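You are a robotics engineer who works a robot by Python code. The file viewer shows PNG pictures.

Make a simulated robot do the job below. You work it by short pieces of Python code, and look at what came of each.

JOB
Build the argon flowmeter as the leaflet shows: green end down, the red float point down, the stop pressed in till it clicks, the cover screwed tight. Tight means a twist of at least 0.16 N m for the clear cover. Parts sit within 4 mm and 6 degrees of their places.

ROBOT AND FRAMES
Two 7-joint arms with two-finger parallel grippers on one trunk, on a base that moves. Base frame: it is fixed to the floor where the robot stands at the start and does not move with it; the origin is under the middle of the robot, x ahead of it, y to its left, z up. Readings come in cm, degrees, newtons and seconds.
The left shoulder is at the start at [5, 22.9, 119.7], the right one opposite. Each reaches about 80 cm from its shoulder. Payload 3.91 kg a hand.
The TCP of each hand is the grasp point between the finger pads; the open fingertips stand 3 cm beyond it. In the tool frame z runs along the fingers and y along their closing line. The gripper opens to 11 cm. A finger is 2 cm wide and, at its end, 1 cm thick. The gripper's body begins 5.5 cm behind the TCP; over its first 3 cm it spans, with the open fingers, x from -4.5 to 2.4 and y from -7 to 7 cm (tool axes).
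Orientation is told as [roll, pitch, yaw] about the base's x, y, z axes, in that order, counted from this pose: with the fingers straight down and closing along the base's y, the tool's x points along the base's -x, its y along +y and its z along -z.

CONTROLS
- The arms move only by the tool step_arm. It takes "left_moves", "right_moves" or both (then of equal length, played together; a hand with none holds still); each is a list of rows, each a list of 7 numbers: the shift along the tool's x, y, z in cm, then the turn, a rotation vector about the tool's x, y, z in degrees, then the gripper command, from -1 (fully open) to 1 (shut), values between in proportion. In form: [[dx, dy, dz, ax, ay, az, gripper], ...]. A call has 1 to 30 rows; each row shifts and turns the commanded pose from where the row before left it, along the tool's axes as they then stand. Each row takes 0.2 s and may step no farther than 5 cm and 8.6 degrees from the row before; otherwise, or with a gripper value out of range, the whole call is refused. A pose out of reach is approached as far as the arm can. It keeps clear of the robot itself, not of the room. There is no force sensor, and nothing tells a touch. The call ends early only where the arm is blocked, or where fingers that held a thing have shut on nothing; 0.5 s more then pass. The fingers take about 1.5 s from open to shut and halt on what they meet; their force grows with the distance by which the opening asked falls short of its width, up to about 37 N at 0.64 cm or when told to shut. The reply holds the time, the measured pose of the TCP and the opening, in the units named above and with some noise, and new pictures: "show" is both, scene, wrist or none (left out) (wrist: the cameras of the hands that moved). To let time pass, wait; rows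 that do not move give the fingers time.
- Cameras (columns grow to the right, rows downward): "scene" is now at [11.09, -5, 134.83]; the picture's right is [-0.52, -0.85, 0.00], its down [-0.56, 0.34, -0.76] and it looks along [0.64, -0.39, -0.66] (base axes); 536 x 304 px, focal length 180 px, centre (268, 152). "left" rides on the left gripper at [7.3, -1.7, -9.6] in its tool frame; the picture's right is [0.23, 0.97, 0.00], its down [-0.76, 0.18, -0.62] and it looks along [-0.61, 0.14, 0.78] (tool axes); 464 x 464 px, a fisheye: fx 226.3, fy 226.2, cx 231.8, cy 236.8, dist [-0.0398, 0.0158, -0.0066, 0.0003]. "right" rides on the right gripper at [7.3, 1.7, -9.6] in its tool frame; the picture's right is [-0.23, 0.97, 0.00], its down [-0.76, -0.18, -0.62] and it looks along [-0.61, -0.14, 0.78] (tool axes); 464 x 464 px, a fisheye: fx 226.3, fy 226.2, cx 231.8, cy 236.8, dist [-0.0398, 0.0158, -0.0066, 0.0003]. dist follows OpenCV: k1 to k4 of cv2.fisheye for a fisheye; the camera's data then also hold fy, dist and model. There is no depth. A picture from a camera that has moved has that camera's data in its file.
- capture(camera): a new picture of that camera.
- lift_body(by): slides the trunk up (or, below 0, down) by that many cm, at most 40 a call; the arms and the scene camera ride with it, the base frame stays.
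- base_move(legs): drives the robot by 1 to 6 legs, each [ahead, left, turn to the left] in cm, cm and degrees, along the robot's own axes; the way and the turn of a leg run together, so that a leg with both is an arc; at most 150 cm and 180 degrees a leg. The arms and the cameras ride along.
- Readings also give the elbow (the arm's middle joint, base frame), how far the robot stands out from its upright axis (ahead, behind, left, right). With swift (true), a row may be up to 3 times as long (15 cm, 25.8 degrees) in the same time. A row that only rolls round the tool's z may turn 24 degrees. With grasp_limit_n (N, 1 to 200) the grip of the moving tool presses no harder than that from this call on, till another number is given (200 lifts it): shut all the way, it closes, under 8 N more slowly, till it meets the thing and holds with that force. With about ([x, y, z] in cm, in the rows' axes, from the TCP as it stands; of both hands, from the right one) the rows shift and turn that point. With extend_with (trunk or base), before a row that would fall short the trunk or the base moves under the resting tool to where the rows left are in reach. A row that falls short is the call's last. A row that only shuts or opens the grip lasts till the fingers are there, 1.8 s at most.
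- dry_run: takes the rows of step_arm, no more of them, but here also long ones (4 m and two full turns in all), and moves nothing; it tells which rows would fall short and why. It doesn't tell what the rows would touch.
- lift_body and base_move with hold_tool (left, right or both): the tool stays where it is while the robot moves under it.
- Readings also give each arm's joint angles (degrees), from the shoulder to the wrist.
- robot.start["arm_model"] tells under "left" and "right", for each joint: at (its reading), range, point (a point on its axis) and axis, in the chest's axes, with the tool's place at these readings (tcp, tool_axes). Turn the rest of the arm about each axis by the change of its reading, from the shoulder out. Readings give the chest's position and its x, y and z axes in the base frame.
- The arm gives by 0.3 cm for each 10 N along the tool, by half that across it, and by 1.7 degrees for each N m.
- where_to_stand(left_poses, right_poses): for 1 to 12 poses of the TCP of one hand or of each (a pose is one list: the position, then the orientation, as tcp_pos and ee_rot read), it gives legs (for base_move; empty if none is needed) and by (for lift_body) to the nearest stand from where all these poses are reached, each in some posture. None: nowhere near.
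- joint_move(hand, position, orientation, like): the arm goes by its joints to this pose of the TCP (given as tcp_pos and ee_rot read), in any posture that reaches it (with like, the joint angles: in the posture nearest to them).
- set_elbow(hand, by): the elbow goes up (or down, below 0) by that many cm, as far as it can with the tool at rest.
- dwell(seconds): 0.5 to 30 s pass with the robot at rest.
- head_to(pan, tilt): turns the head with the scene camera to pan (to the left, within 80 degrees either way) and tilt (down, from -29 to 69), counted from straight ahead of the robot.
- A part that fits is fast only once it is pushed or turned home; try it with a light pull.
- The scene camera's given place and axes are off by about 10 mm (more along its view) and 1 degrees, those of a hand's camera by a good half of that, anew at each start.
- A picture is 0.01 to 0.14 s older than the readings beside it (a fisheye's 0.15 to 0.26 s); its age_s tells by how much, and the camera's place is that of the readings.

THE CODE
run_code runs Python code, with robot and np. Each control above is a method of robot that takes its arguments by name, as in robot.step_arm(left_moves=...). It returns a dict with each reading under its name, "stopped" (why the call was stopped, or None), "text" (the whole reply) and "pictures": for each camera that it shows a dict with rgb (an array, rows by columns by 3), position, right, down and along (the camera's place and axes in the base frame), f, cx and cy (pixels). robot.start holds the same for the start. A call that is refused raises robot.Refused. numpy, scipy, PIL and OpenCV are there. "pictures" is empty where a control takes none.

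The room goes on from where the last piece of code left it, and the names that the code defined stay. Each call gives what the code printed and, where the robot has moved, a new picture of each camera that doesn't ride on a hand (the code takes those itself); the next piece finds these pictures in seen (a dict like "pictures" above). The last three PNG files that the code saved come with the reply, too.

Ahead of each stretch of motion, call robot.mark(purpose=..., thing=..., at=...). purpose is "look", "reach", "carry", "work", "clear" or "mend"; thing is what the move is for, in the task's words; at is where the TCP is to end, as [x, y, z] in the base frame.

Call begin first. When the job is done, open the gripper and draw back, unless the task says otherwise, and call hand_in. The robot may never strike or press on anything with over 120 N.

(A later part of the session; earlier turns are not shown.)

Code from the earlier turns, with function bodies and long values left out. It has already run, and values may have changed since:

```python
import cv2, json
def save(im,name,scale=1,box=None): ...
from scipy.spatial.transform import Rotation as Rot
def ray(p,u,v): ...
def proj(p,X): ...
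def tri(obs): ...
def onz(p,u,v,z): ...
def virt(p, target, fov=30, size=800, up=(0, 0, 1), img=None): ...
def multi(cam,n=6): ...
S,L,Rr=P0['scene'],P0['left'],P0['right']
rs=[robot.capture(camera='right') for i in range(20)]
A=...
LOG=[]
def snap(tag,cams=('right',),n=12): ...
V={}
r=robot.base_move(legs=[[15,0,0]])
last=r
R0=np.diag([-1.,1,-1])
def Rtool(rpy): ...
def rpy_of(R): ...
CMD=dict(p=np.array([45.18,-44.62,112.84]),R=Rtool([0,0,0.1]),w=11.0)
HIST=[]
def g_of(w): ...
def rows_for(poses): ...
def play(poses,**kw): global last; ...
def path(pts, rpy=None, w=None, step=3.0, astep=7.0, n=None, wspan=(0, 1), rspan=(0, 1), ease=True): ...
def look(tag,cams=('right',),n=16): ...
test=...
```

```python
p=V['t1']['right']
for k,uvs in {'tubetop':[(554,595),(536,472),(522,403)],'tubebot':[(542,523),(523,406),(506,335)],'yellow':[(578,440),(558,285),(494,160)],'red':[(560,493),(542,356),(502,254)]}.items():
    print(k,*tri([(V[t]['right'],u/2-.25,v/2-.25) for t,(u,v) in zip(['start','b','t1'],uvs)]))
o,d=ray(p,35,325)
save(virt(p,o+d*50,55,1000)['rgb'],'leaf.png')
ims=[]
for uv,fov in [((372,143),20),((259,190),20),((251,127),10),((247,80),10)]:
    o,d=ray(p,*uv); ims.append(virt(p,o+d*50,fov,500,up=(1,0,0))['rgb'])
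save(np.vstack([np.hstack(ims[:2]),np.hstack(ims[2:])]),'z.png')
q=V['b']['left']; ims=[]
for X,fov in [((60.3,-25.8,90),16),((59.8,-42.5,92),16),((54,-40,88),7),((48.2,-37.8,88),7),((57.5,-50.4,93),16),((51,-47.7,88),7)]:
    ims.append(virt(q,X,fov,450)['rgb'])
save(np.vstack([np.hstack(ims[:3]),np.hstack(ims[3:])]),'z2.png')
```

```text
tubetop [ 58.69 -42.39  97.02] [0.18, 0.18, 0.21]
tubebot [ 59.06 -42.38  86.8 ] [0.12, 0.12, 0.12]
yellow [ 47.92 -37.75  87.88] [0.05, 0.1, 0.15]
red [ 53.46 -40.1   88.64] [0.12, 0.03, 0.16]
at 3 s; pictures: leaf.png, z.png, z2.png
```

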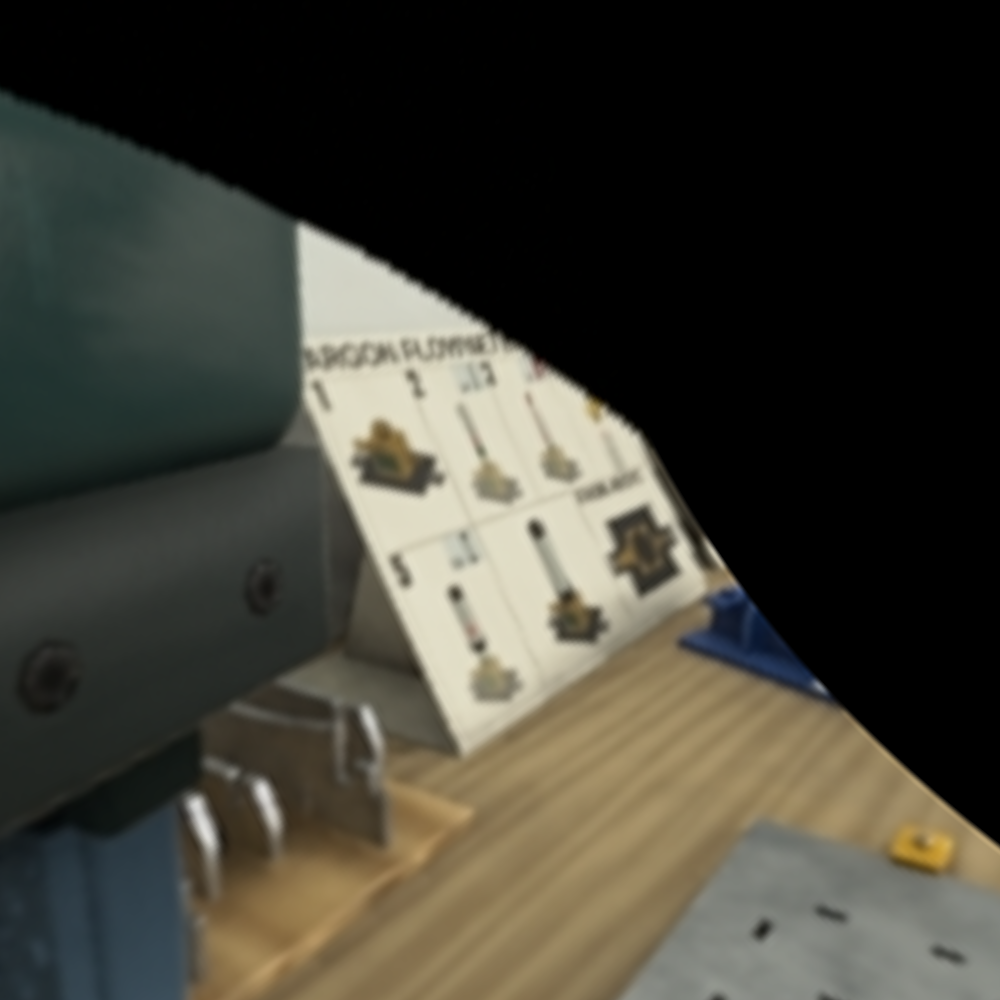

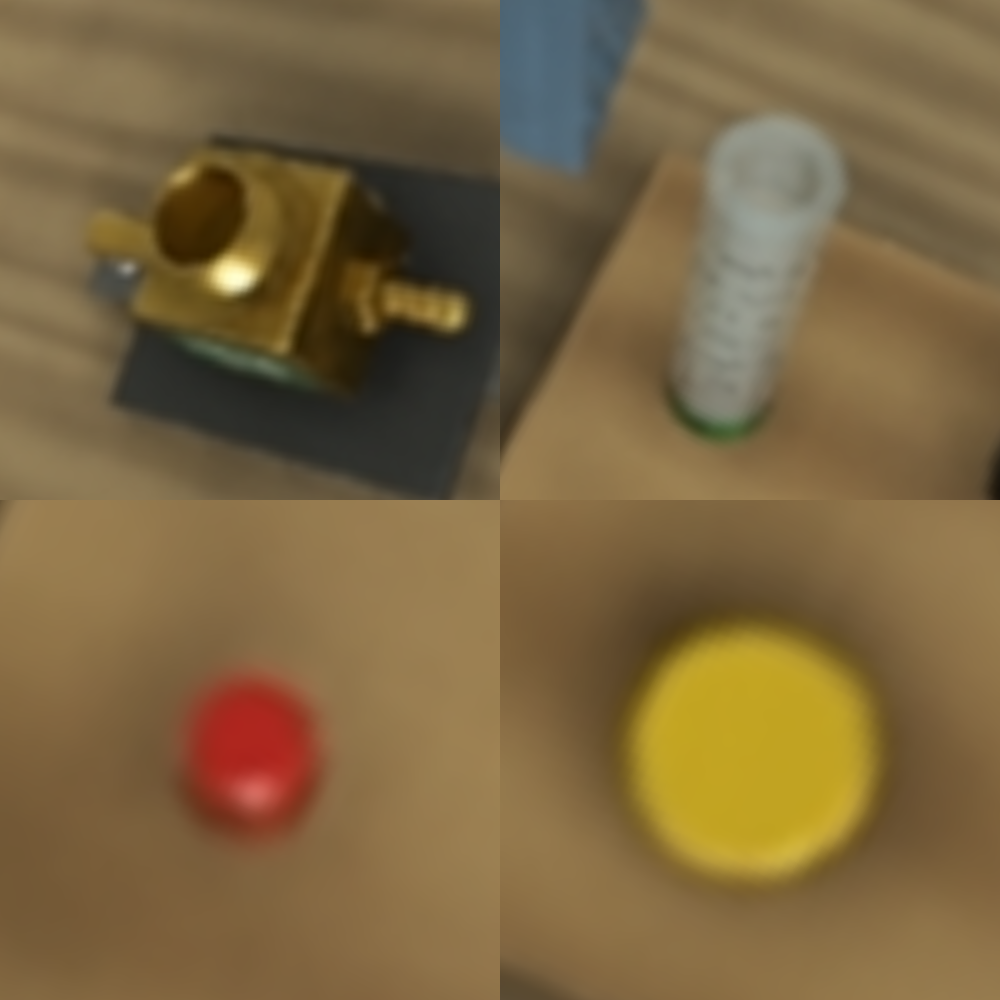

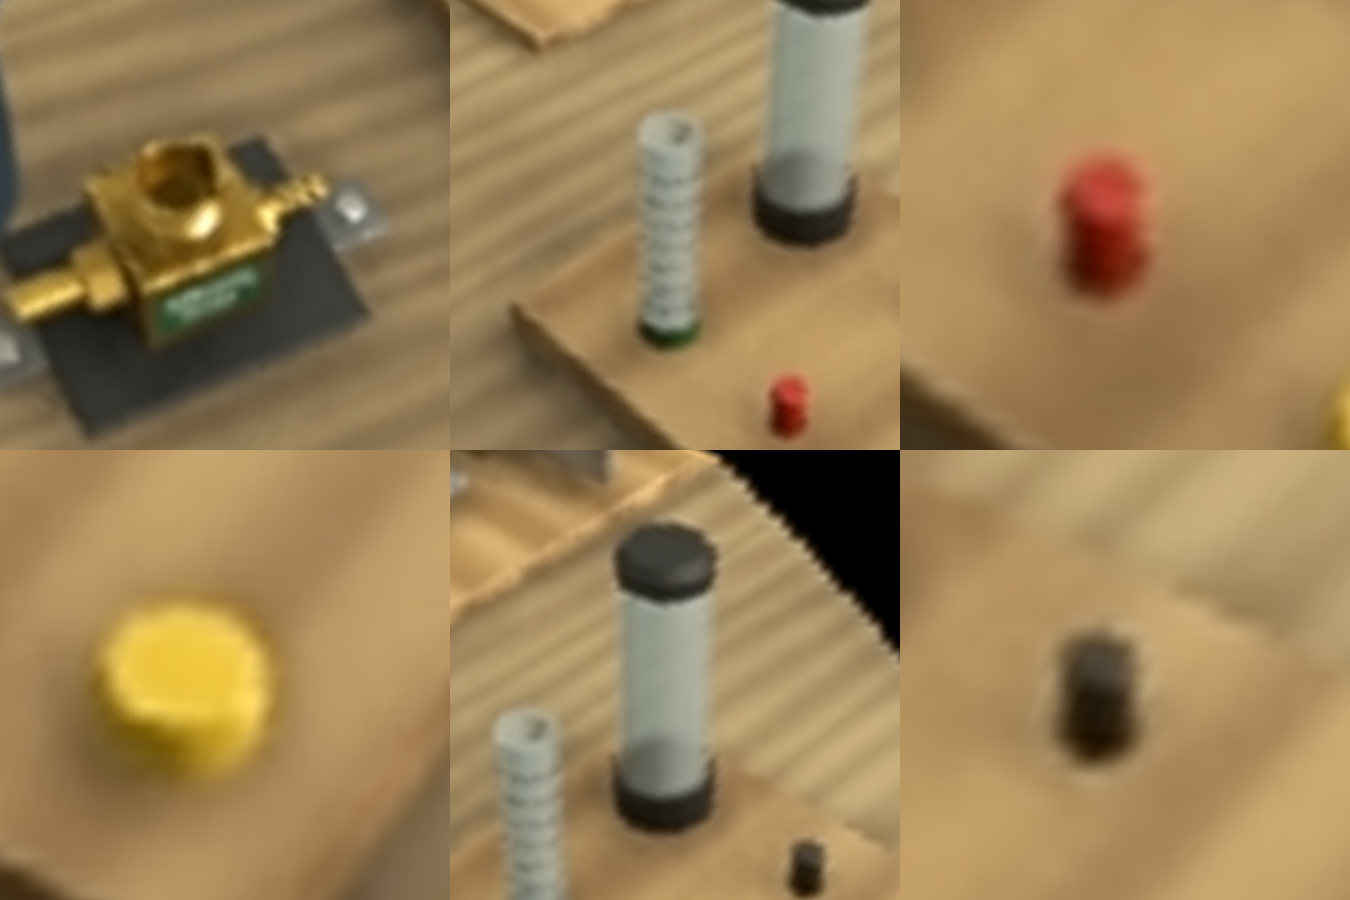

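```python
TH=np.radians(-23.5); eN=np.array([np.cos(TH),np.sin(TH),0]); eT=np.array([-np.sin(TH),np.cos(TH),0])
def grid_nt(n0,n1,t0,t1,res,z):
    ns=np.arange(n1,n0,-res); ts=np.arange(t1,t0,-res)
    return ns[:,None,None]*eN+ts[None,:,None]*eT+np.array([0,0,z])
def sample(p,X,img=None):
    m=proj(p,X).astype(np.float32)
    return cv2.remap(p['rgb'] if img is None else img,m[...,0],m[...,1],cv2.INTER_CUBIC)
G=grid_nt(50,100,-65,20,0.1,85.3)
ims=[sample(V[t][c],G) for t,c in [('start','right'),('b','right'),('t1','right'),('b','left')]]
save(np.vstack([np.hstack(ims[:2]),np.hstack(ims[2:])]),'z.png')
for t in ['start','b','t1']:
    p=V[t]['right']; Rc=np.c_[p['right'],p['down'],p['along']]
    for nm,(pp,RR) in {'cmd':(p['cp'],p['cR']),'meas':(p['mp'],Rtool(p['mr']))}.items():
        print(t,nm,np.round(RR.T@(p['position']-pp),3).tolist(),np.round(Rot.from_matrix(RR.T@Rc).as_euler('ZXZ',degrees=True),2))
```

```text
start cmd [7.37, 1.59, -9.58] [ -77.13   38.56 -179.73]
start meas [7.37, 1.51, -9.52] [ -77.13   38.56 -179.73]
b cmd [7.257, 1.653, -9.48] [-76.8   38.48 179.84]
b meas [7.257, 1.623, -9.48] [-76.8   38.48 179.84]
t1 cmd [7.324, 1.796, -9.54] [ -77.25   38.58 -179.68]
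t1 meas [7.39, 1.767, -9.543] [ -77.02   38.49 -179.72]
at 3 s; pictures: z.png
```

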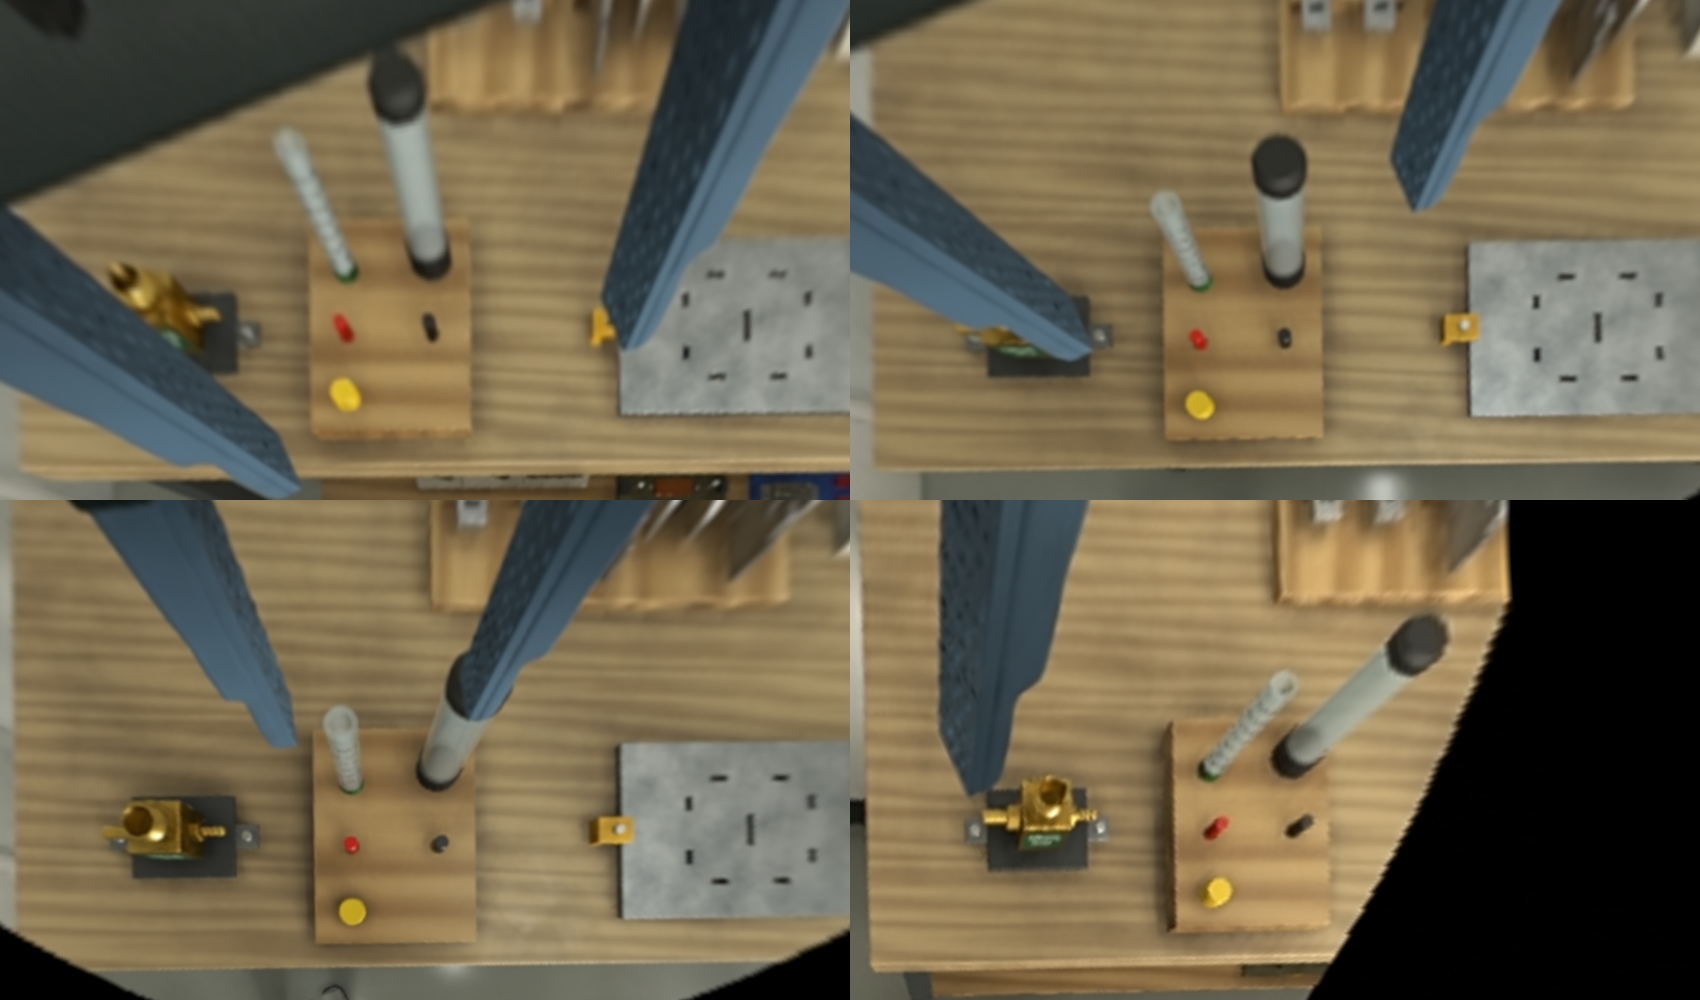

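```python
from scipy.optimize import least_squares
from scipy import ndimage as ndi
import time
def orth(M):
    U,_,Vt=np.linalg.svd(M); return U@Vt
MNT={'right':(np.array([7.33,1.69,-9.55]),Rot.from_euler('ZXZ',[-77.0,38.53,180],degrees=True).as_matrix()),
     'left':(np.array([7.33,-1.69,-9.55]),Rot.from_euler('ZXZ',[-103.0,38.53,180],degrees=True).as_matrix())}
print(MNT['right'][1].T,MNT['left'][1].T)
def rv(a): return Rot.from_rotvec(a,degrees=True).as_matrix()
def lg(R): return Rot.from_matrix(R).as_rotvec(degrees=True)
def tool_from_cam(p):
    Rc=orth(np.c_[p['right'],p['down'],p['along']]); t,M=MNT[p['cam']]
    R=Rc@M.T; return p['position']-R@t,R
CAL=dict(right=np.zeros(9),left=np.zeros(9),z=np.array([85.3,86.8,85.8]),off=np.zeros(6))
def prior_tool(p):
    a,A=tool_from_cam(p)
    if 'mp' in p:
        a=(a+p['mp'])/2; A=rv(lg(Rtool(p['mr'])@A.T)*0.6)@A
    return a,A
def cam_at(p,tp,tR,m=None):
    m=CAL[p['cam']] if m is None else m
    t,M=MNT[p['cam']]; Rc=tR@rv(m[3:6])@M
    q=dict(p); q.update(position=tp+tR@(t+m[:3]),right=Rc[:,0],down=Rc[:,1],along=Rc[:,2],f=226.3+m[6],fy=226.2+m[6],cx=231.8+m[7],cy=236.8+m[8],tp=tp,tR=tR)
    return q
def cal(p,d=None,m=None):
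    if 'pt' not in p: p['pt']=prior_tool(p)
    d=p.get('d',np.zeros(6)) if d is None else d
    a,A=p['pt']; return cam_at(p,a+d[:3],rv(d[3:])@A,m)
def masks(p):
    if 'mk' in p: return
    im=cv2.GaussianBlur(p['rgb'],(0,0),0.7); hsv=cv2.cvtColor(im,cv2.COLOR_RGB2HSV).astype(int)
    uu,vv=np.meshgrid(np.arange(464),np.arange(464)); circ=np.hypot(uu-231.8,vv-236.8)<236
    wood=(hsv[...,0]>=12)&(hsv[...,0]<=24)&(hsv[...,1]>65)&(hsv[...,1]<165)&(hsv[...,2]>70)&circ
    steel=(hsv[...,1]<40)&circ
    p['mk']=[cv2.erode(x.astype(np.uint8),np.ones((5,5))).astype(np.float32) for x in (wood,wood,ndi.binary_fill_holes(steel))]
    p['lgray']=np.log(p['rgb'].astype(np.float32).mean(2)+10)
RES=0.1; NS=np.arange(105,50,-RES); TS=np.arange(20,-75,-RES); NN,TT=np.meshgrid(NS,TS,indexing='ij')
def box(n0,n1,t0,t1): return (NN>n0)&(NN<n1)&(TT>t0)&(TT<t1)
REG=[box(54.5,104,-75,16.5)&~box(54.5,79.5,-29.5,-9.5)&~box(60.5,74,-7,11)&~box(57,77.5,-75,-37.5)&~box(87.5,110,-75,-21),
     box(57,76,-26.6,-12.4)&~box(56.5,62,-18.5,-12.5)&~box(63.5,68.5,-17.5,-13),box(59.3,75,-67,-43.8)]
def ortho(p,k):
    masks(p); q=cal(p); G=NN[...,None]*eN+TT[...,None]*eT+np.array([0,0,CAL['z'][k]])
    m=proj(q,G).astype(np.float32)
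    g=cv2.remap(p['lgray'],m[...,0],m[...,1],cv2.INTER_CUBIC); mk=((cv2.remap(p['mk'][k],m[...,0],m[...,1],cv2.INTER_LINEAR)>0.99)&REG[k]).astype(np.float32)
    nb=lambda s: cv2.GaussianBlur(g*mk,(0,0),s)/(cv2.GaussianBlur(mk,(0,0),s)+1e-6)
    h=q['position'][2]-85.3; s=np.sqrt(max(2.4**2-(h/226*1.1/RES)**2,1.0))
    return nb(s),cv2.erode(mk,np.ones((7,7))),q
def match(A,B,k,H=22):
    (a,ma,qa),(b,mb,qb)=A,B; out=[]; mm=ma*mb
    gy,gx=np.gradient(a); yy,xx=np.mgrid[-H:H+1,-H:H+1].astype(np.float32)
    for i in range(H+8,a.shape[0]-H-8,30):
        for j in range(H+8,a.shape[1]-H-8,30):
            sl=np.s_[i-H:i+H+1,j-H:j+H+1]; w=mm[sl]>0
            if w.mean()<0.55: continue
            d=np.zeros(2); ok=True
            for it in range(8):
                mx,my=(xx+j+d[0]).astype(np.float32),(yy+i+d[1]).astype(np.float32)
                bb=cv2.remap(b,mx,my,cv2.INTER_LINEAR); w=(ma[sl]>0)&(cv2.remap(mb,mx,my,cv2.INTER_LINEAR)>.99)
                if w.mean()<0.45: ok=False;break
                by,bx=np.gradient(bb)
                J=np.c_[((gx[sl]+bx)/2)[w],((gy[sl]+by)/2)[w],np.ones(w.sum()),xx[w]/H,yy[w]/H,(xx*xx)[w]/H/H,(yy*yy)[w]/H/H,(xx*yy)[w]/H/H,((a[sl]+bb)/2)[w]-a[sl][w].mean()]
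                e=(a[sl]-bb)[w]; N=J.T@J+1e-9*np.eye(9); s=np.linalg.solve(N,J.T@e); d+=s[:2]
                if np.abs(d).max()>9: ok=False;break
                if np.abs(s[:2]).max()<0.03: break
            if not ok: continue
            sg=(e-J@s).std()
            if sg>0.5*a[sl][w].std(): continue
            C=np.linalg.inv(N)[:2,:2]*sg**2*80*RES**2+0.008**2*np.eye(2)
            E=np.c_[-eT[:2],-eN[:2]]; Lw=np.linalg.cholesky(np.linalg.inv(E@C@E.T)).T
            X=(NS[i]-yy[w].mean()*RES)*eN+(TS[j]-xx[w].mean()*RES)*eT+[0,0,CAL['z'][k]]
            out.append((proj(qa,X),proj(qb,X-RES*(d[0]*eT+d[1]*eN)),Lw,k))
    return out
def rays(q,uv):
    xd=(uv[:,0]-q['cx'])/q['f']; yd=(uv[:,1]-q['cy'])/q['fy']; td=np.hypot(xd,yd); th=td.copy(); k=q['dist']
    for i in range(5):
        t2=th*th; th-=(th*(1+t2*(k[0]+t2*(k[1]+t2*(k[2]+t2*k[3]))))-td)/(1+t2*(3*k[0]+t2*(5*k[1]+t2*(7*k[2]+t2*9*k[3]))))
    s=np.sin(th)/np.maximum(td,1e-9)
    return np.c_[xd*s,yd*s,np.cos(th)]@np.array([q['right'],q['down'],q['along']])
def all_matches(views,pairs=None):
    O=[[ortho(p,k) for k in range(3)] for p in views]; M={}
    for i in range(len(views)):
        for j in range(i):
            if pairs is not None and (i,j) not in pairs and (j,i) not in pairs: continue
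            m=sum([match(O[i][k],O[j][k],k) for k in range(3)],[])
            if len(m)>3: M[i,j]=[np.array([x[n] for x in m]) for n in range(4)]
    return M
def BA(views,M,extra=None,sint=0.7):
    x0=np.r_[CAL['right'],CAL['left'],CAL['z'],CAL['off'],np.concatenate([p.get('d',np.zeros(6)) for p in views])]
    def f(x,rep=False):
        mm={'right':x[:9],'left':x[9:18]}; z=x[18:21]; off=x[21:27]; D=x[27:].reshape(-1,6)
        Q=[cal(p,d,mm[p['cam']]) for p,d in zip(views,D)]; res=[]
        for (i,j),(ua,ub,Lw,k) in M.items():
            da=rays(Q[i],ua); db=rays(Q[j],ub); oa,ob=Q[i]['position'],Q[j]['position']
            e=(oa+da*((z[k]-oa[2])/da[:,2])[:,None]-ob-db*((z[k]-ob[2])/db[:,2])[:,None])[:,:2]
            r=np.einsum('nij,nj->ni',Lw,e); n=np.linalg.norm(r,axis=1,keepdims=True)+1e-9
            if rep: print((i,j),len(r),round(float(np.median(n)),2),end='; ')
            res.append((r/n*np.sqrt(4*np.log1p(n*n/4))).ravel()*np.sqrt(2/len(views)))
        sg=np.r_[[.35]*3,[.4]*3,[sint]*3]
        res+= [x[:9]/sg,x[9:18]/sg,off/0.15]
        for p,d,q in zip(views,D,Q):
            res.append(d/(np.r_[[.045]*3,[.09]*3] if 'mp' in p else np.r_[[.07]*3,[.14]*3]))
            if 'cp' in p and p['tag']!='start' and not p.get('touch'):
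                res.append((np.r_[q['tp']-p['cp'],lg(q['tR']@p['cR'].T)]-off)/np.r_[[.05]*3,[.1]*3])
        if extra: res.append(extra(x[:9]))
        return np.concatenate(res)
    s=least_squares(f,x0,max_nfev=15,diff_step=None); x=s.x; f(x,True); print()
    sd=np.sqrt(np.diag(np.linalg.inv(s.jac.T@s.jac)))
    CAL.update(right=x[:9],left=x[9:18],z=x[18:21],off=x[21:27])
    for p,d in zip(views,x[27:].reshape(-1,6)): p['d']=d
    print('right',x[:9],'sd',sd[:9]); print('left',x[9:18],'z',x[18:21],sd[18:21],'off',x[21:27]); print(x[27:].reshape(-1,6))
views=[V[t]['right'] for t in ['start','b','t1']]
t0=time.time()
for it in range(3):
    M=all_matches(views); BA(views,M); print(time.time()-t0)
```

```text
[[-0.22  0.97  0.  ]
 [-0.76 -0.18 -0.62]
 [-0.61 -0.14  0.78]] [[ 0.22  0.97  0.  ]
 [-0.76  0.18 -0.62]
 [-0.61  0.14  0.78]]
(1, 0) 93 0.95; (2, 0) 93 1.24; (2, 1) 158 1.25; 
right [-0.03  0.14 -0.01  0.08 -0.22 -0.04 -0.09  0.05  0.21] sd [0.21 0.22 0.35 0.12 0.12 0.18 0.21 0.37 0.36]
left [ 0. -0.  0.  0. -0.  0.  0.  0. -0.] z [85.64 87.43 86.38] [0.37 0.37 0.37] off [ 0.01  0.03  0.01  0.02 -0.03 -0.01]
[[ 0.09 -0.   -0.05 -0.02 -0.03  0.11]
 [-0.07  0.02  0.11  0.   -0.12 -0.02]
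 [-0.03 -0.02 -0.06  0.04  0.13 -0.09]]
1.5509521961212158
(1, 0) 93 0.9; (2, 0) 90 1.15; (2, 1) 151 1.11; 
right [-0.06  0.17 -0.01  0.07 -0.24 -0.01 -0.26  0.1   0.18] sd [0.21 0.22 0.35 0.12 0.11 0.18 0.2  0.36 0.35]
left [ 0.  0. -0.  0.  0.  0.  0.  0. -0.] z [85.67 87.43 86.44] [0.37 0.37 0.37] off [ 0.01  0.03  0.01  0.02 -0.03 -0.02]
[[ 0.09 -0.01 -0.05 -0.   -0.02  0.13]
 [-0.06  0.03  0.11 -0.01 -0.12 -0.03]
 [-0.02 -0.02 -0.06  0.04  0.13 -0.1 ]]
2.842069625854492
(1, 0) 92 0.9; (2, 0) 90 1.18; (2, 1) 150 1.15; 
right [-0.06  0.17 -0.01  0.06 -0.23 -0.   -0.24  0.16  0.15] sd [0.21 0.22 0.35 0.12 0.11 0.18 0.2  0.36 0.35]
left [-0.  0. -0. -0.  0. -0. -0. -0.  0.] z [85.67 87.43 86.44] [0.37 0.37 0.37] off [ 0.01  0.03  0.01  0.02 -0.03 -0.02]
[[ 0.09 -0.01 -0.05  0.   -0.03  0.13]
 [-0.06  0.03  0.11 -0.   -0.12 -0.03]
 [-0.02 -0.02 -0.06  0.04  0.13 -0.1 ]]
4.058239221572876
at 3 s; pictures: none, as the robot has not moved
```

```python
def crop(p,c,half,scale):
    # exact resampling: output pixel (i,j) <-> source (c-half+j/scale)
    n=int(2*half*scale); uu,vv=np.meshgrid(np.arange(n)/scale+c[0]-half,np.arange(n)/scale+c[1]-half)
    return cv2.remap(p['rgb'],uu.astype(np.float32),vv.astype(np.float32),cv2.INTER_LANCZOS4)
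def over(q,c,half,scale,lines=(),sharp=0,gain=1):
    qq=dict(q)
    if sharp:
        f=q['rgb'].astype(np.float32); qq['rgb']=np.clip((f+sharp*(f-cv2.GaussianBlur(f,(0,0),1.2)))*gain,0,255).astype(np.uint8)
    im=crop(qq,c,half,scale).copy()
    for X in lines:
        col=(255,0,255)
        if isinstance(X,tuple): X,col=X
        m=(proj(q,X)-np.array(c)+half)*scale
        cv2.polylines(im,[np.round(m*16).astype(np.int32)],False,col,1,cv2.LINE_AA,4)
    return im
def circ(c,r,R=np.eye(3),n=60):
    a=np.linspace(0,2*np.pi,n); return np.array(c)+r*(np.cos(a)[:,None]*R[:,0]+np.sin(a)[:,None]*R[:,1])
def seg(a,b,n=12): return np.linspace(np.array(a,float),np.array(b,float),n)
def T2W(q,X): return q['tp']+np.asarray(X,float)@q['tR'].T
def W2T(q,X): return (np.asarray(X,float)-q['tp'])@q['tR']
def fingers(q,w):
    Ls=[]
    for s in(1,-1):
        y=s*w/2;y2=s*(w/2+1)
        Ls+=[T2W(q,[[1,y,3],[-1,y,3],[-1,y2,3],[1,y2,3],[1,y,3]]),T2W(q,seg([1,y,3],[1,y,-5])),T2W(q,seg([-1,y,3],[-1,y,-5])),T2W(q,seg([1,y2,3],[1,y2,0]))]
    return Ls
ims=[]
for t in ['b','t1']:
    q=cal(V[t]['right']); w=q['w']
    ims.append(np.hstack([over(q,proj(q,T2W(q,[0,s*w/2,0.0])),50,7,fingers(q,w),1.5,1.3) for s in(-1,1)]))
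save(np.vstack(ims),'z.png')
for k,uvs in {'tubetop':[(554,595),(536,472),(522,403)],'tubebot':[(542,523),(523,406),(506,335)],'yellow':[(578,440),(558,285),(494,160)],'red':[(560,493),(542,356),(502,254)]}.items():
    print(k,*tri([(cal(V[t]['right']),u/2-.25,v/2-.25) for t,(u,v) in zip(['start','b','t1'],uvs)]))
```

```text
tubetop [ 58.6  -42.21  97.4 ] [0.09, 0.11, 0.1]
tubebot [ 59.01 -42.23  87.27] [0.03, 0.07, 0.04]
yellow [ 48.02 -37.63  88.14] [0.01, 0.01, 0.01]
red [ 53.5  -39.96  88.99] [0.06, 0.06, 0.03]
at 3 s; pictures: z.png
```

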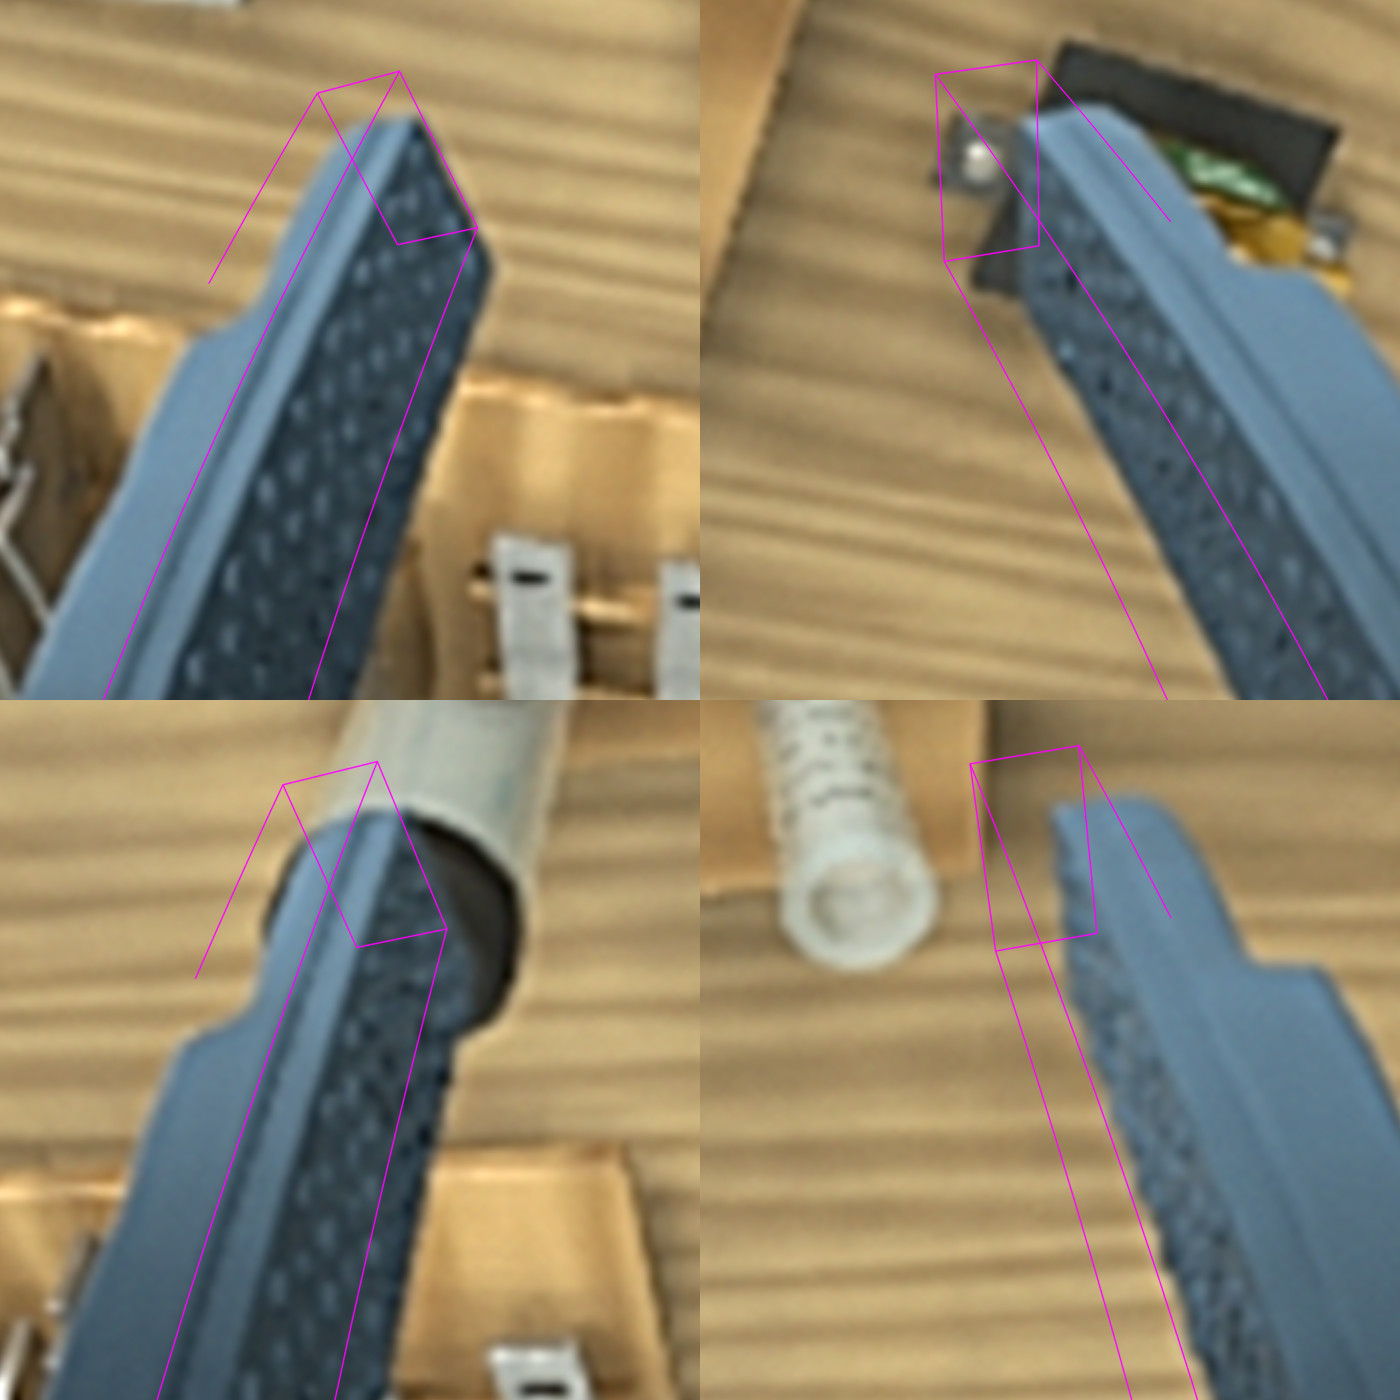

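```python
FO=[] # finger corner observations: (x sign, y, uv)
raw={('b',-1):[(1,417,118),(-1,495,268)],('b',1):[(1,322,120),(-1,325,310)],('t1',-1):[(1,402,108),(-1,473,272)],('t1',1):[(1,352,107),(-1,372,305)]}
for (t,s),l in raw.items():
    q=cal(V[t]['right']); w=q['w']; c=proj(q,T2W(q,[0,s*w/2,0.]))
    for sx,u,v in l: FO.append((sx,s*w/2,c-50+np.array([u,v])/7))
pR=V['b']['right']
def toolcam(m=None,p=None): return cam_at(pR if p is None else p,np.zeros(3),np.eye(3),m)
def fres(m,hw=1.0):
    q=toolcam(m); return np.concatenate([proj(q,[sx*hw,y,3])-uv for sx,y,uv in FO])
s=least_squares(lambda x: fres(np.r_[x[:3],CAL['right'][3:]],x[3]),[0,0,0,1.]); print(s.x,s.fun)
mtry=np.r_[s.x[:3],CAL['right'][3:]]
def edge_pts(q,X,chan,rng=3.0,sign=0):
    # subpixel edge along the normals of projected curve X
    m=proj(q,X); tg=np.gradient(m,axis=0); tg/=np.linalg.norm(tg,axis=1,keepdims=True); nr=np.c_[tg[:,1],-tg[:,0]]
    ss=np.arange(-rng-1,rng+1.01,0.1); Pp=m[:,None]+ss[None,:,None]*nr[:,None]
    pr=ndi.map_coordinates(chan,[Pp[...,1],Pp[...,0]],order=3,mode='nearest')
    g=ndi.gaussian_filter1d(pr,6,axis=1,order=1,mode='nearest')*10
    g=np.abs(g) if sign==0 else g*sign
    g[:,:10]=0;g[:,-10:]=0; k=g.argmax(1)
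    return m+ss[k][:,None]*nr,nr,g.max(1),ss[k]
def blue(p): f=p['rgb'].astype(float); return f[...,0]-f[...,2]
FE=[]
for t in ['start','b','t1']:
    p=V[t]['right']; q=toolcam(mtry,p); w=p['w']
    for sd in(-1,1):
        for nm,X in {'far':seg([-s.x[3],sd*w/2,2.3],[-s.x[3],sd*w/2,-2.6],14),'tip':seg([.7,sd*w/2,3],[-.7,sd*w/2,3],8),'end':seg([s.x[3],sd*(w/2+.2),3],[s.x[3],sd*(w/2+.7),3],4)}.items():
            uv,nr,g,o=edge_pts(q,X,p['rgb'][...,0].astype(float))
            print(t,sd,nm,o,g.round(0).min())
ims=[]
for t in ['b','t1']:
    q=toolcam(mtry,V[t]['right']); w=q['w']
    ims.append(np.hstack([over(q,proj(q,T2W(q,[0,s_*w/2,0.0])),50,7,fingers(q,w),1.5,1.3) for s_ in(-1,1)]))
save(np.vstack(ims),'z.png')
```

```text
[-0.07 -0.33  0.99  0.96] [-0.44  0.21 -0.11  1.29  0.27 -0.41  0.03 -0.76  0.74  0.14  0.65  0.88
 -0.48  0.07 -0.59 -1.26]
start -1 far [-0.2 -0.3 -0.2 -0.2  0.  -0.3 -0.4 -0.3 -0.3 -0.1 -0.3 -0.4 -0.3 -0.8] 17.0
start -1 tip [1.1 0.8 0.8 1.  1.6 0.8 1.  0.9] 14.0
start -1 end [-0.7 -1.2 -0.8 -0.5] 14.0
start 1 far [-0.4 -0.6 -0.3 -0.4 -0.6 -3.  -0.8 -0.8 -0.7 -0.6 -3.  -3.  -0.8 -0.4] 2.0
start 1 tip [ 2.3 -0.8 -0.6 -0.7 -0.6 -0.5 -0.5 -0.5] 9.0
start 1 end [-0.3 -3.   0.4  0.1] 2.0
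b -1 far [-0.3 -0.3 -0.2 -0.4 -0.1 -0.3 -0.3 -0.1 -0.3 -0.2  0.1 -0.2 -0.6 -0.2] 13.0
b -1 tip [1.2 0.9 1.  0.9 1.  0.8 0.9 0.8] 30.0
b -1 end [-0.9 -1.3 -0.7  0.3] 10.0
b 1 far [-0.6 -0.6 -0.3 -0.4 -0.6 -0.5 -0.4 -0.4 -0.6 -0.5 -0.6 -0.7 -0.8 -0.4] 19.0
b 1 tip [ 2.2 -3.  -2.8 -3.  -0.8 -1.  -0.9  2.2] 3.0
b 1 end [-0.1  0.2  0.6  0.2] 17.0
t1 -1 far [ 2.  -0.9 -0.6 -0.8 -1.  -1.  -0.8 -0.8 -0.8 -0.8 -0.7 -1.  -0.8 -0.5] 19.0
t1 -1 tip [ 3.   1.1  3.  -1.6  0.7  0.4  0.7  1.4] 3.0
t1 -1 end [-0.7 -1.2 -0.7 -0.8] 20.0
t1 1 far [ 0.3  0.   0.4 -0.3  0.3 -0.1  0.5  0.2  0.5  0.3  0.3  0.5 -0.3  0.7] 15.0
t1 1 tip [-0.5  0.  -0.2  0.4  0.1  0.3 -0.1  0. ] 6.0
t1 1 end [ 0.1  0.1  0.  -0.4] 7.0
at 3 s; pictures: z.png
```

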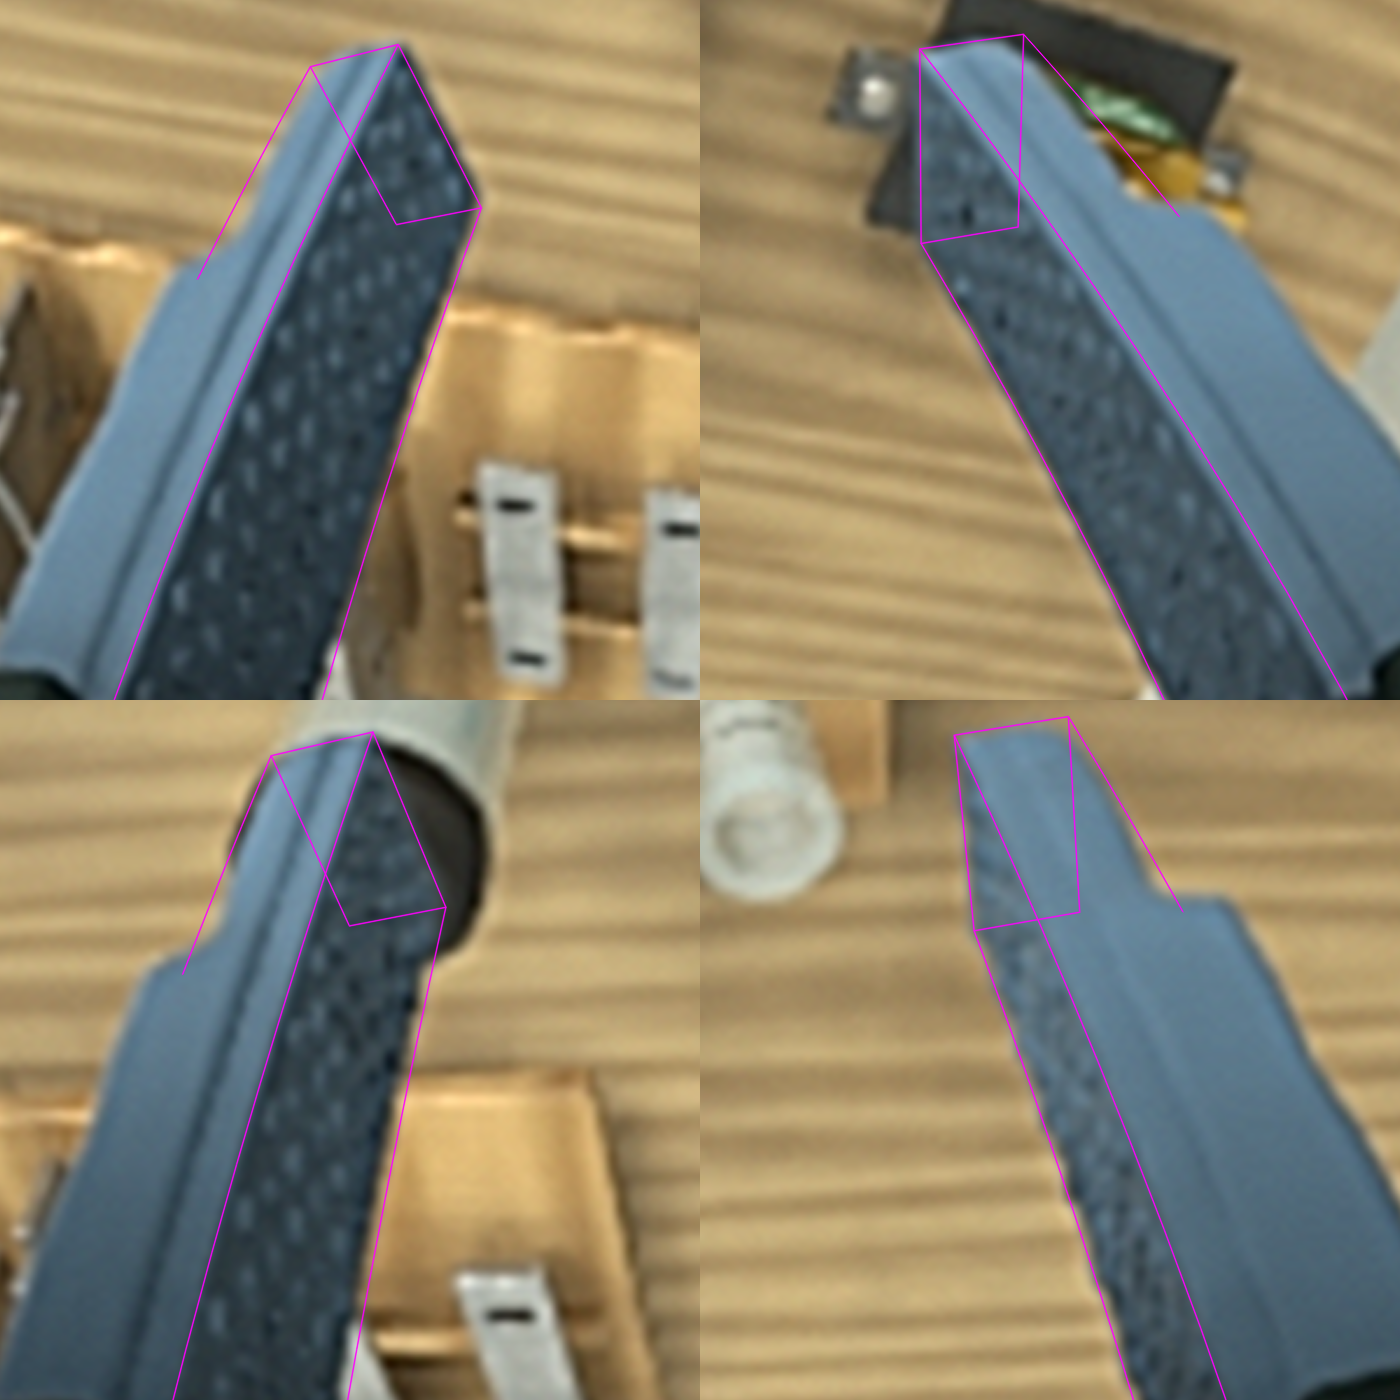

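```python
ex=lambda m: fres(m,0.98)/0.8
CAL['right'][:3]=mtry[:3]; CAL['z']=CAL['z']-1.0
BA(views,M,ex); M=all_matches(views); BA(views,M,ex)
for k,uvs in {'tubetop':[(554,592),(536,470),(522,403)],'tubebot':[(542,523),(523,406),(506,335)],'yellow':[(578,440),(558,285),(494,160)],'red':[(560,493),(542,356),(502,254)]}.items():
    print(k,*tri([(cal(V[t]['right']),u/2-.25,v/2-.25) for t,(u,v) in zip(['start','b','t1'],uvs)]))
def cyl(q,a,b,r):
    a=np.array(a,float);b=np.array(b,float); ax=(b-a)/np.linalg.norm(b-a); d=q['position']-a; d-=ax*(d@ax); D=np.linalg.norm(d); e1=d/D; e2=np.cross(ax,e1)
    c=min(r/D,1); s=np.sqrt(1-c*c); R=np.c_[e1,e2,ax]
    return [seg(a+r*(c*e1+k*s*e2),b+r*(c*e1+k*s*e2),20) for k in(1,-1)]+[circ(a,r,R),circ(b,r,R)]
ims=[]
for t in ['start','b','t1']:
    q=cal(V[t]['right']); c=proj(q,[58.9,-42.7,91.8]); print(c)
    ims.append(np.vstack([over(q,c,30,9,[],1.5),over(q,c,30,9,cyl(q,[58.9,-42.7,86.4],[58.9,-42.7,96.0],0.8),1.5)]))
save(np.hstack(ims),'z.png')
```

```text
(1, 0) 92 0.91; (2, 0) 90 1.22; (2, 1) 150 1.15; 
right [-0.06 -0.35  0.96  0.13 -0.19 -0.18 -0.26  0.05  0.22] sd [0.04 0.03 0.05 0.11 0.11 0.13 0.2  0.35 0.34]
left [ 0.  0.  0.  0.  0. -0.  0.  0. -0.] z [84.86 86.62 85.63] [0.09 0.09 0.09] off [-0.    0.04  0.    0.02 -0.03 -0.02]
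[[ 0.11 -0.03 -0.05  0.02 -0.03  0.11]
 [-0.1   0.05  0.1   0.01 -0.11 -0.04]
 [-0.01 -0.02 -0.05  0.04  0.11 -0.09]]
(1, 0) 95 1.01; (2, 0) 88 1.28; (2, 1) 151 1.2; 
right [-0.06 -0.34  0.95  0.13 -0.19 -0.19 -0.14  0.06  0.23] sd [0.04 0.03 0.05 0.12 0.11 0.13 0.2  0.36 0.35]
left [-0. -0. -0. -0. -0. -0.  0.  0.  0.] z [84.85 86.62 85.6 ] [0.09 0.09 0.09] off [-0.    0.04  0.    0.03 -0.03 -0.01]
[[ 0.11 -0.03 -0.04  0.01 -0.02  0.1 ]
 [-0.11  0.04  0.1   0.01 -0.11 -0.03]
 [-0.01 -0.02 -0.05  0.04  0.12 -0.09]]
tubetop [ 58.68 -42.65  96.02] [0.05, 0.12, 0.07]
tubebot [ 58.82 -42.68  86.45] [0.03, 0.07, 0.04]
yellow [ 47.87 -38.14  87.32] [0.01, 0.01, 0.0]
red [ 53.33 -40.45  88.16] [0.06, 0.06, 0.03]
[273.93 279.75]
[264.53 220.3 ]
[256.67 184.25]
at 3 s; pictures: z.png
```

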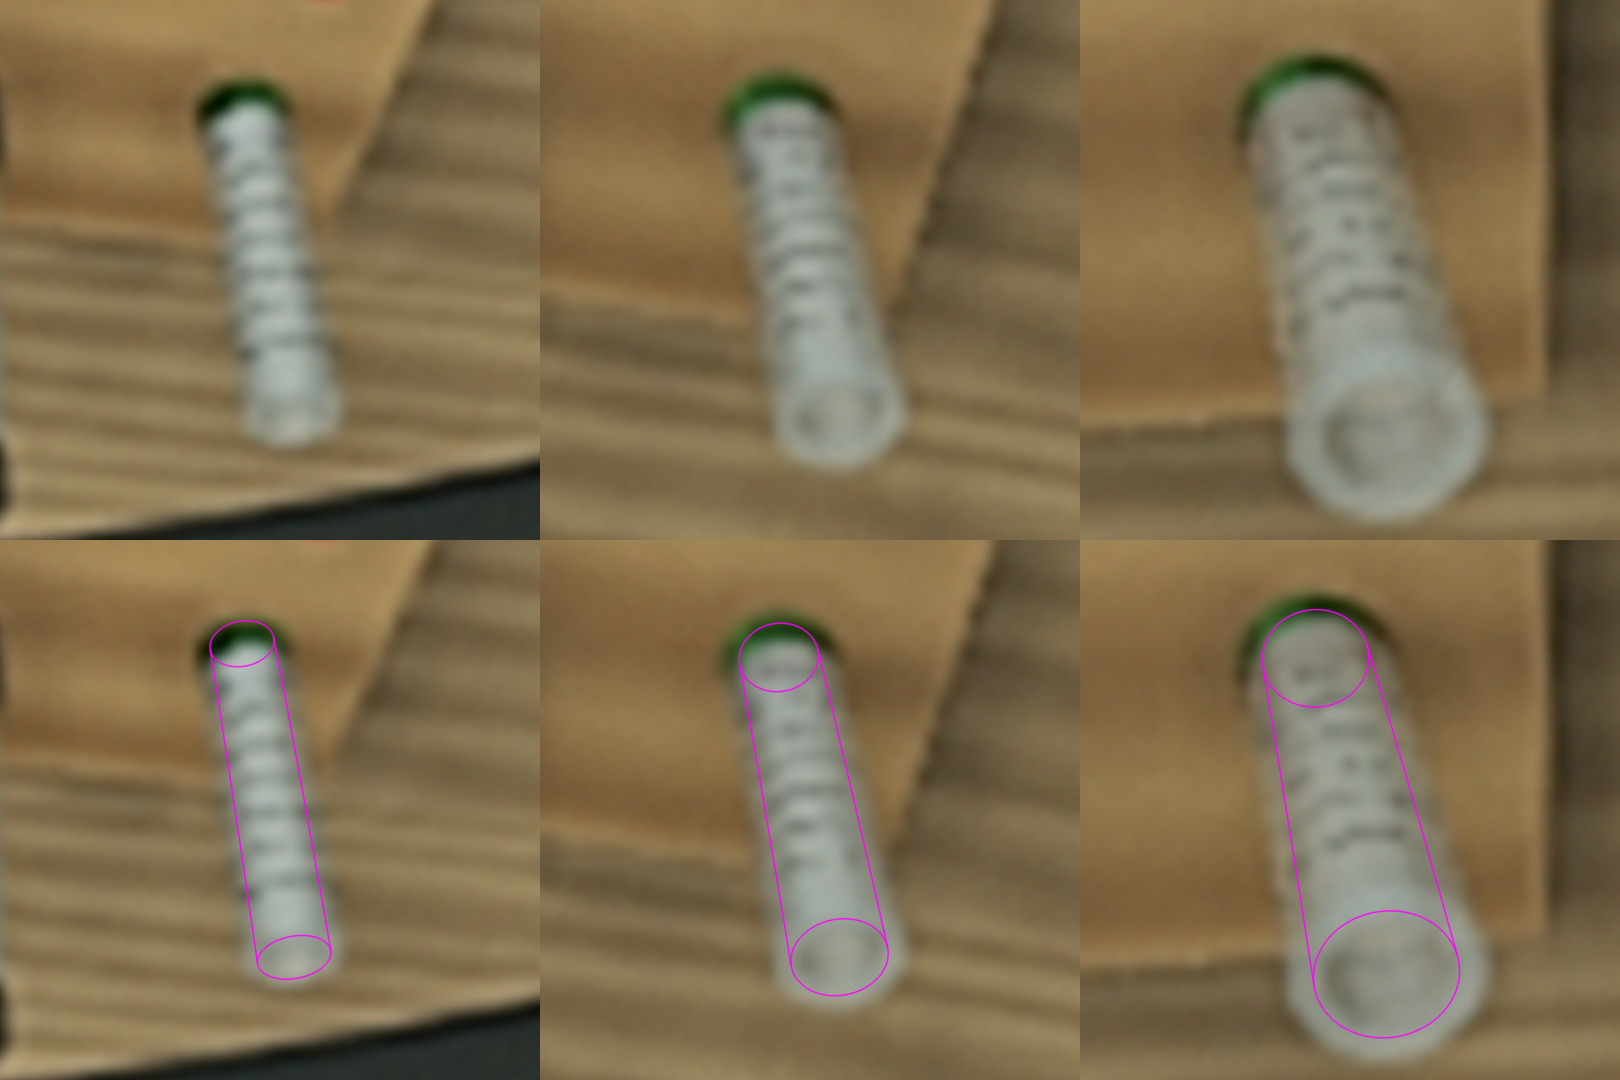

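```python
robot.mark(purpose='reach',thing='tube with the green end',at=[58.85,-42.7,96.0])
play(path([[58.4,-42.75,103.5],[58.85,-42.72,100.0]],rpy=[0,0,-23.5],w=4.4,step=2.6))
look('t2')
views.append(V['t2']['right'])
M=all_matches(views); BA(views,M,ex)
q=cal(V['t2']['right']); c=proj(q,[58.9,-42.7,95])
save(q['rgb'],'r.png',2)
save(np.hstack([over(q,c,70,6,[],1.5),over(q,c,70,6,cyl(q,[58.85,-42.7,86.6],[58.85,-42.7,96.0],1.05)+fingers(q,q['w']),1.5)]),'z.png')
```

```text
t 4.7 stop None cmd [ 58.85 -42.72 100.  ] [  0.    0.  -23.5] err [ 0.02  0.18 -0.05] [ 0.  -0.2  0.1] w 4.42 j [50.6, 69.1, -41.5, 97.0, -102.1, 102.1, -135.6]
(1, 0) 93 1.02; (2, 0) 88 1.26; (2, 1) 151 1.13; (3, 0) 80 1.27; (3, 1) 135 1.23; (3, 2) 131 1.18; 
right [-0.07 -0.35  0.93  0.08 -0.07 -0.24  0.01  0.14  0.17] sd [0.04 0.03 0.05 0.09 0.08 0.11 0.16 0.24 0.24]
left [ 0.  0. -0.  0. -0. -0.  0.  0. -0.] z [84.64 86.44 85.39] [0.07 0.07 0.07] off [ 0.02  0.06  0.01  0.   -0.04  0.01]
[[ 0.06 -0.02 -0.06  0.02 -0.07  0.09]
 [-0.09  0.04  0.08  0.05 -0.13 -0.04]
 [ 0.05  0.01 -0.12  0.04  0.11 -0.11]
 [-0.02 -0.04  0.1  -0.    0.12  0.04]]
at 5 s; pictures: scene, r.png, z.png
```

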